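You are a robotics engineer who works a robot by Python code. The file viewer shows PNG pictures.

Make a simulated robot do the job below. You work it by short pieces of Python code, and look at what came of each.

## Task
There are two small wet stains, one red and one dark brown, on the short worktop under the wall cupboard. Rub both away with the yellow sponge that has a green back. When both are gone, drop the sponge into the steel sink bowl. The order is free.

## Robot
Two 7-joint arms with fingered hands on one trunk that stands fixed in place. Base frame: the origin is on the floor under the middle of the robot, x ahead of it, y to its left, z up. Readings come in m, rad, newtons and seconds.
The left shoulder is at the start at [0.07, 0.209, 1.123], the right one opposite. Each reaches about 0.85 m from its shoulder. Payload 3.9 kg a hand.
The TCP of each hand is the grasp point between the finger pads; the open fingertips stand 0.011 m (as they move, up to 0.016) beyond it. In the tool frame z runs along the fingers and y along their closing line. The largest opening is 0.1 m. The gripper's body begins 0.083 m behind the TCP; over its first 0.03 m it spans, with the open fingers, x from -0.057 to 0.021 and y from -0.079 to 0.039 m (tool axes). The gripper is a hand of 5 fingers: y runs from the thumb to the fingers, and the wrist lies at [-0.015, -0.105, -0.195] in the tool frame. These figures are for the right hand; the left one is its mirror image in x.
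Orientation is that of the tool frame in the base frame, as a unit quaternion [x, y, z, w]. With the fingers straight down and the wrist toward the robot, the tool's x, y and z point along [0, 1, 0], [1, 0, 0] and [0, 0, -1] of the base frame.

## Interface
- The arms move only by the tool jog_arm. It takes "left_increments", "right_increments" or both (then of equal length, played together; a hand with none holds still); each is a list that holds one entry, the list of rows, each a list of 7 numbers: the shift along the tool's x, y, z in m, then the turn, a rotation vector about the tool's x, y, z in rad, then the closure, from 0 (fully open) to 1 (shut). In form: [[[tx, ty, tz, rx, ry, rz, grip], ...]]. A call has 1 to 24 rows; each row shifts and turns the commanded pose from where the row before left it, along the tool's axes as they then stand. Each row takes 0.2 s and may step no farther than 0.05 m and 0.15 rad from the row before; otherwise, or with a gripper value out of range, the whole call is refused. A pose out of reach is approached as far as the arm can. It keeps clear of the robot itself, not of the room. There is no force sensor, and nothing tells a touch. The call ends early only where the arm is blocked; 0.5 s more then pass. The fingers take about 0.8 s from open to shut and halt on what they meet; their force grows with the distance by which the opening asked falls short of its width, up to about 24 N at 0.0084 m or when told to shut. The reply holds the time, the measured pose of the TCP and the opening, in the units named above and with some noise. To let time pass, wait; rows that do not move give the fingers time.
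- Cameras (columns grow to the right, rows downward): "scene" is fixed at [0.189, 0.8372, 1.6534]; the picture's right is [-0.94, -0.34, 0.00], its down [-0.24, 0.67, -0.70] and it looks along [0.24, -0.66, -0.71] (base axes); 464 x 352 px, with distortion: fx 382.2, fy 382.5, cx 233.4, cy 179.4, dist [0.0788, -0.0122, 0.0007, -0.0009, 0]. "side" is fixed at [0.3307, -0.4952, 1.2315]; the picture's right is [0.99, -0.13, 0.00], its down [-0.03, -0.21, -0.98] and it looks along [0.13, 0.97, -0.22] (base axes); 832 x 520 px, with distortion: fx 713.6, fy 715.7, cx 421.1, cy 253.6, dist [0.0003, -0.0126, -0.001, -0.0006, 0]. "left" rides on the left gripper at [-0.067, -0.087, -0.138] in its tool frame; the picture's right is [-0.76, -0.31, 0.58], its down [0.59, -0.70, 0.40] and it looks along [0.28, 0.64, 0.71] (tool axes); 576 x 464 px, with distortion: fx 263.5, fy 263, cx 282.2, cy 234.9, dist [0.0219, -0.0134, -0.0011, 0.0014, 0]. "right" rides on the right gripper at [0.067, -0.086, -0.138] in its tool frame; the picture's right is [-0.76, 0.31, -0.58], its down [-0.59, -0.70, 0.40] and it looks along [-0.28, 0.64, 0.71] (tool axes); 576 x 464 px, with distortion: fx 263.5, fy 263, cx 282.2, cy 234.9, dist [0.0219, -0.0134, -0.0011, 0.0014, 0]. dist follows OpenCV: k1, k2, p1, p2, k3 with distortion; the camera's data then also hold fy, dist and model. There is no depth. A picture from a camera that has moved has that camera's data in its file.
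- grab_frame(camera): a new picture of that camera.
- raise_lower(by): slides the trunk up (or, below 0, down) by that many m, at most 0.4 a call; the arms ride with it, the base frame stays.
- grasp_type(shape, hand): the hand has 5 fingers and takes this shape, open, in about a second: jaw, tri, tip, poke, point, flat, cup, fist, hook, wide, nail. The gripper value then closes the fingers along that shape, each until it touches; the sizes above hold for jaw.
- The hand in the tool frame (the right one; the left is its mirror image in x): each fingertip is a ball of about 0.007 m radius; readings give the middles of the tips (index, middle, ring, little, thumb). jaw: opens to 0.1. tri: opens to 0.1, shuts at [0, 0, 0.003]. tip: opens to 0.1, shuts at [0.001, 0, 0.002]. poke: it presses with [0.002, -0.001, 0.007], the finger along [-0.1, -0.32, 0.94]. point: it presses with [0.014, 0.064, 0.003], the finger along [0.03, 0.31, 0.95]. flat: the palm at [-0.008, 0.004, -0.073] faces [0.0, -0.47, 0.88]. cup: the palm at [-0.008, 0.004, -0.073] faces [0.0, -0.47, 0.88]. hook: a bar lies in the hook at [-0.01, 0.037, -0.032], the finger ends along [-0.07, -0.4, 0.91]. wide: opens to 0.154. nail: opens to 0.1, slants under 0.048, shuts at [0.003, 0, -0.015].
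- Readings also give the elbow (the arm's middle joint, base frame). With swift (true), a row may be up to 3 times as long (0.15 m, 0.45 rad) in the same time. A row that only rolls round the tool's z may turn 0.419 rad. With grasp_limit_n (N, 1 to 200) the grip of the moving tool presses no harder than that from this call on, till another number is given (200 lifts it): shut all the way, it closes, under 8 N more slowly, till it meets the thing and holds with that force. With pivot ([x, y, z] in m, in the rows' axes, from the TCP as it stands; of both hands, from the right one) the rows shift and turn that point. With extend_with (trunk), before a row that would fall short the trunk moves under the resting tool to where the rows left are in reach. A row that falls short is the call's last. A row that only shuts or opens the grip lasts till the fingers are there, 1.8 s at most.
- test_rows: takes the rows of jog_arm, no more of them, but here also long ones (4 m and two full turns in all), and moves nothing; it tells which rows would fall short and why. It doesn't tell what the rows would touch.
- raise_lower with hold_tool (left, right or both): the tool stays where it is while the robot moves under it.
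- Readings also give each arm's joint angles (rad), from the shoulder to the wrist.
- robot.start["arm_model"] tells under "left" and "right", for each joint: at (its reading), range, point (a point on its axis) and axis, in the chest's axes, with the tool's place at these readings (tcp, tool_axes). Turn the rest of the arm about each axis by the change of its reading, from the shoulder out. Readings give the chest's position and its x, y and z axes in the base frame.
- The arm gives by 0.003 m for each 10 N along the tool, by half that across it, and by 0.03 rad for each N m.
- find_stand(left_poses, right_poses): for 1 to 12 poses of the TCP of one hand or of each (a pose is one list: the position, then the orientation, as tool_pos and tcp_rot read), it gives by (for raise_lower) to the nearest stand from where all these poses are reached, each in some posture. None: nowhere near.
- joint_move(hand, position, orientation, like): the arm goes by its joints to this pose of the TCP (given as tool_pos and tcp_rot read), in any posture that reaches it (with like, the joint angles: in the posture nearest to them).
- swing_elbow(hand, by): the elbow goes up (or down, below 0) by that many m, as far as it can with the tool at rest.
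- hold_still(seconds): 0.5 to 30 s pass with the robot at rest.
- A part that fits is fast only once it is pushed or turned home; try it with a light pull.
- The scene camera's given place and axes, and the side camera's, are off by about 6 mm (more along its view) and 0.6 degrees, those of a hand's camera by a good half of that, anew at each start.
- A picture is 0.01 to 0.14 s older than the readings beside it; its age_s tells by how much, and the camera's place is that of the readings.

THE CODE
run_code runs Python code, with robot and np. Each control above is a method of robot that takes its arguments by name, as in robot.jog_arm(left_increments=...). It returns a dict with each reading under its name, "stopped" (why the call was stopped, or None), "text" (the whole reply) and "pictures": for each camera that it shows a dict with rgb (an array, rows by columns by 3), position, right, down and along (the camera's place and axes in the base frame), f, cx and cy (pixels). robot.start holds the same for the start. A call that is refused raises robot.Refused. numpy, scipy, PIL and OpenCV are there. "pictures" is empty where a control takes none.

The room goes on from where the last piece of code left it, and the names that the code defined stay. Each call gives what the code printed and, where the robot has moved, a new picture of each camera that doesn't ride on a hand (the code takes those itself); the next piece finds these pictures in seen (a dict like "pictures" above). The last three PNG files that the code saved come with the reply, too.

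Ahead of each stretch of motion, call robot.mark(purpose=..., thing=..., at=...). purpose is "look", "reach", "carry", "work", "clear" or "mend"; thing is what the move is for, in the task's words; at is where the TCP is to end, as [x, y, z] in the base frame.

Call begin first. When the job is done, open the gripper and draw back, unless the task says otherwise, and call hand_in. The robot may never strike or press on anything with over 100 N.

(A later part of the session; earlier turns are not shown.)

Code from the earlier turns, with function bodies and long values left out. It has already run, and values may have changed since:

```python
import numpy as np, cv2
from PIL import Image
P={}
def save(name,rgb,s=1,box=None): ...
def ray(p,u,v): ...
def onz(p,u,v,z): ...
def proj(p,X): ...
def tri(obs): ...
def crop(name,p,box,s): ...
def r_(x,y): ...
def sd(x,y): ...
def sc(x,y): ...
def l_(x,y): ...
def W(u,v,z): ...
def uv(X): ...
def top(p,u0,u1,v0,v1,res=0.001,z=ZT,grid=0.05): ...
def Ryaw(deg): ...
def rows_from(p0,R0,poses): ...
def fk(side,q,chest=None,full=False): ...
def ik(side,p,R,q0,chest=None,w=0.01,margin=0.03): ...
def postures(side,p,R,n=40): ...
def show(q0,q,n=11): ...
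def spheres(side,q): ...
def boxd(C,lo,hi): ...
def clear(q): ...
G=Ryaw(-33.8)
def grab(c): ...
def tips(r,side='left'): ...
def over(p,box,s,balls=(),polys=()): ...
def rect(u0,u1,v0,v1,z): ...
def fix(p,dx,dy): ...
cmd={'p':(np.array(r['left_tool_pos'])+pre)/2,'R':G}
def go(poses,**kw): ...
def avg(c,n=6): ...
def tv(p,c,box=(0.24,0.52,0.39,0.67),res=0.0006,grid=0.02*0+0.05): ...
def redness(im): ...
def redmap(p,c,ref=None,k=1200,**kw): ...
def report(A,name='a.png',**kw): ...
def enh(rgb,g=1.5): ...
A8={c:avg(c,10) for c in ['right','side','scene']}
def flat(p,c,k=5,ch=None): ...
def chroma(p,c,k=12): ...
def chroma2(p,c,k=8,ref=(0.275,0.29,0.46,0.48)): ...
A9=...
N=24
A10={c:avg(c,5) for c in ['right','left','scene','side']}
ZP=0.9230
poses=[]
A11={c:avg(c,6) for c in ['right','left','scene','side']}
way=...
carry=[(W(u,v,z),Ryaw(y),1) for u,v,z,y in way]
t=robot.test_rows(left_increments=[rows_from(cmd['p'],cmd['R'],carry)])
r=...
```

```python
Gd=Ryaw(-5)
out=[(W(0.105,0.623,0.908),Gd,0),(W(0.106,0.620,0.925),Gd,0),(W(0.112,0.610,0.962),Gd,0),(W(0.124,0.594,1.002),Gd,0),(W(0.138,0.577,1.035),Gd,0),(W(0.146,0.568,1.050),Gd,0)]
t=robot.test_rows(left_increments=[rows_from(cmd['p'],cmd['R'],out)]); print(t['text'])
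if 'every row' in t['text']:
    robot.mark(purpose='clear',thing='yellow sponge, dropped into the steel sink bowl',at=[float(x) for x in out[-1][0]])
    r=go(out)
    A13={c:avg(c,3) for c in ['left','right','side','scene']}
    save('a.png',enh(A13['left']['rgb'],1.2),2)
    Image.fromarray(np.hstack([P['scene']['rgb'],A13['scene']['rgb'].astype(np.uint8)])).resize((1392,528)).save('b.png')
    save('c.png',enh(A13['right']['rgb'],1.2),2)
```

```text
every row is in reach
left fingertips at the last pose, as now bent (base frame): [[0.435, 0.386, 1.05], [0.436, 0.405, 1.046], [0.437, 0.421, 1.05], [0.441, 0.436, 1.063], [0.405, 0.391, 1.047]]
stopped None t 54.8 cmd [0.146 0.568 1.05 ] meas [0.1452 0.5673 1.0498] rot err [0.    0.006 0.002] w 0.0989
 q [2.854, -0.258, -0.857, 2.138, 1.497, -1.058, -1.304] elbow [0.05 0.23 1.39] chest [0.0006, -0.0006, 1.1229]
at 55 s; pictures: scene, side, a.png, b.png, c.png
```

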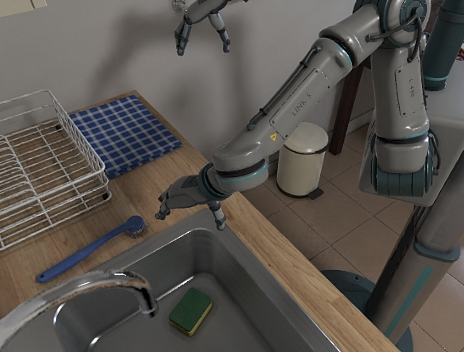

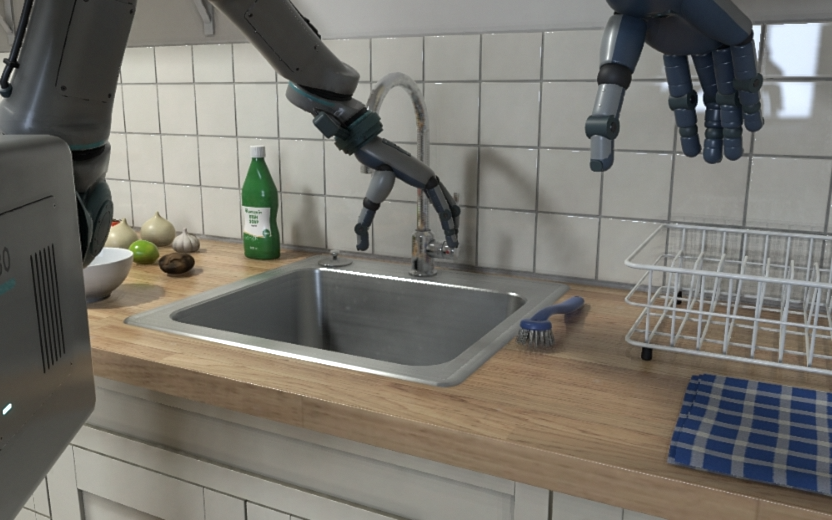

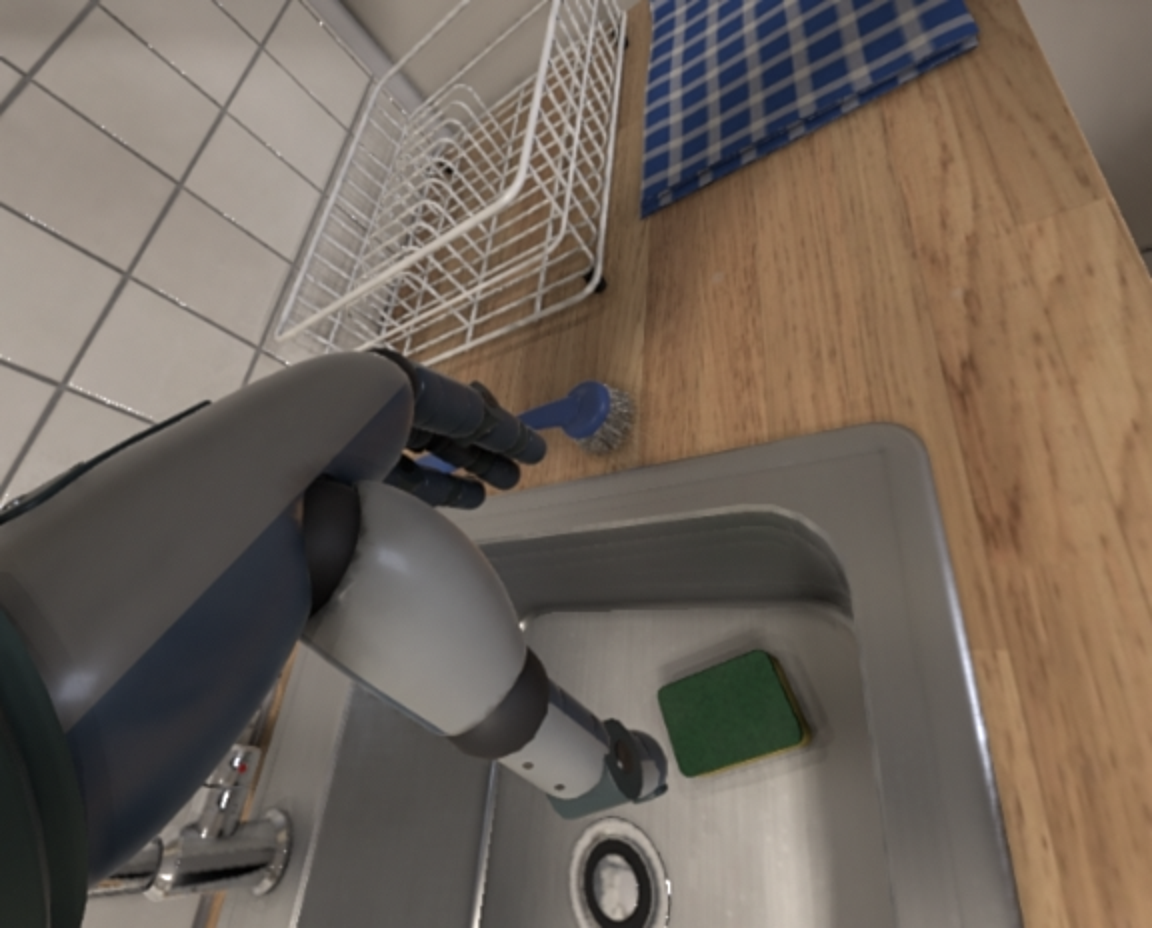

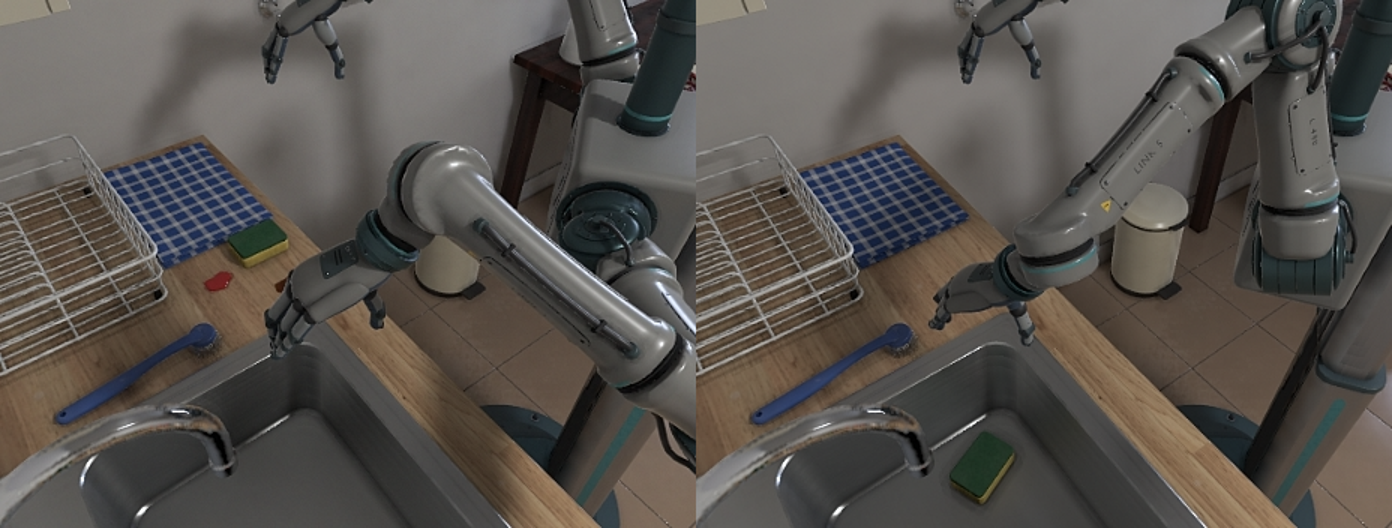

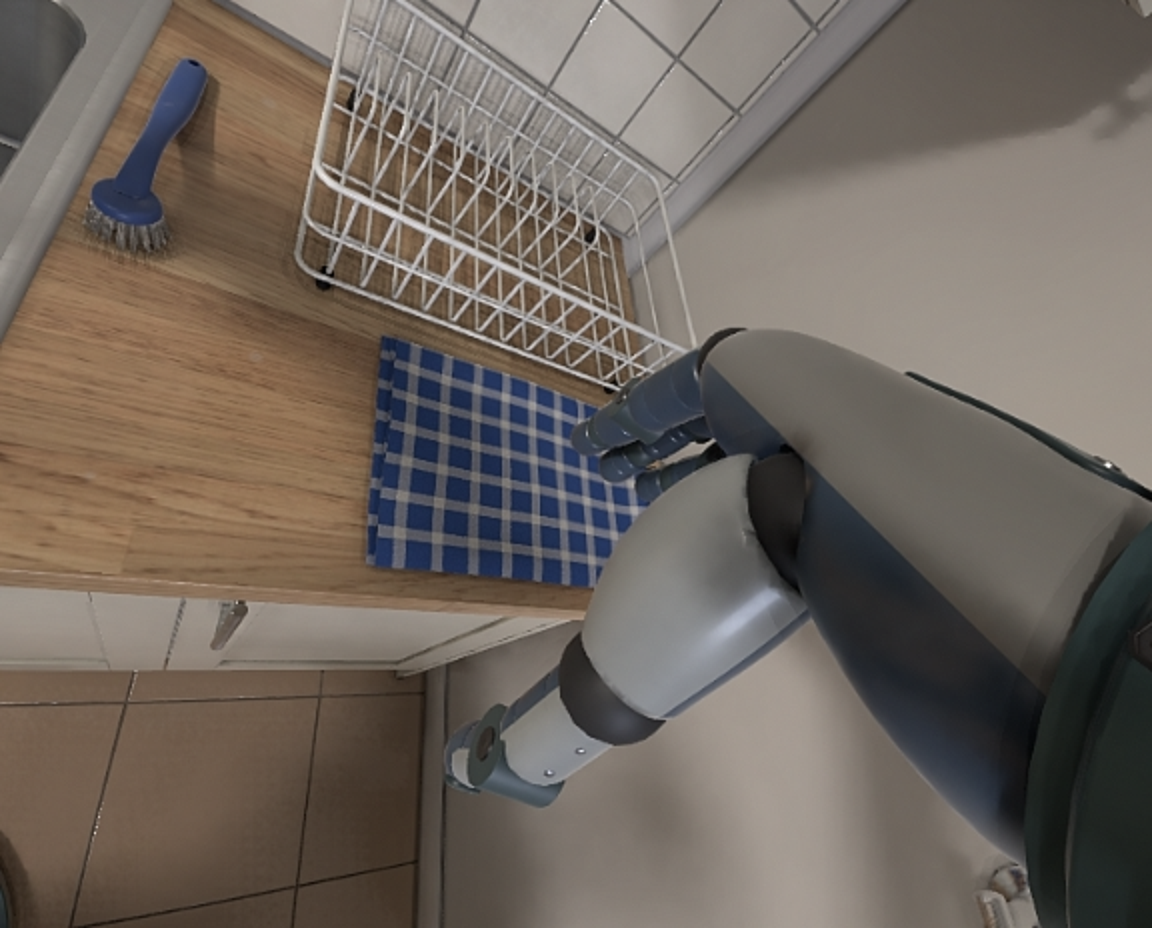

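Request:
hand_in()

```text
Handed in.
```

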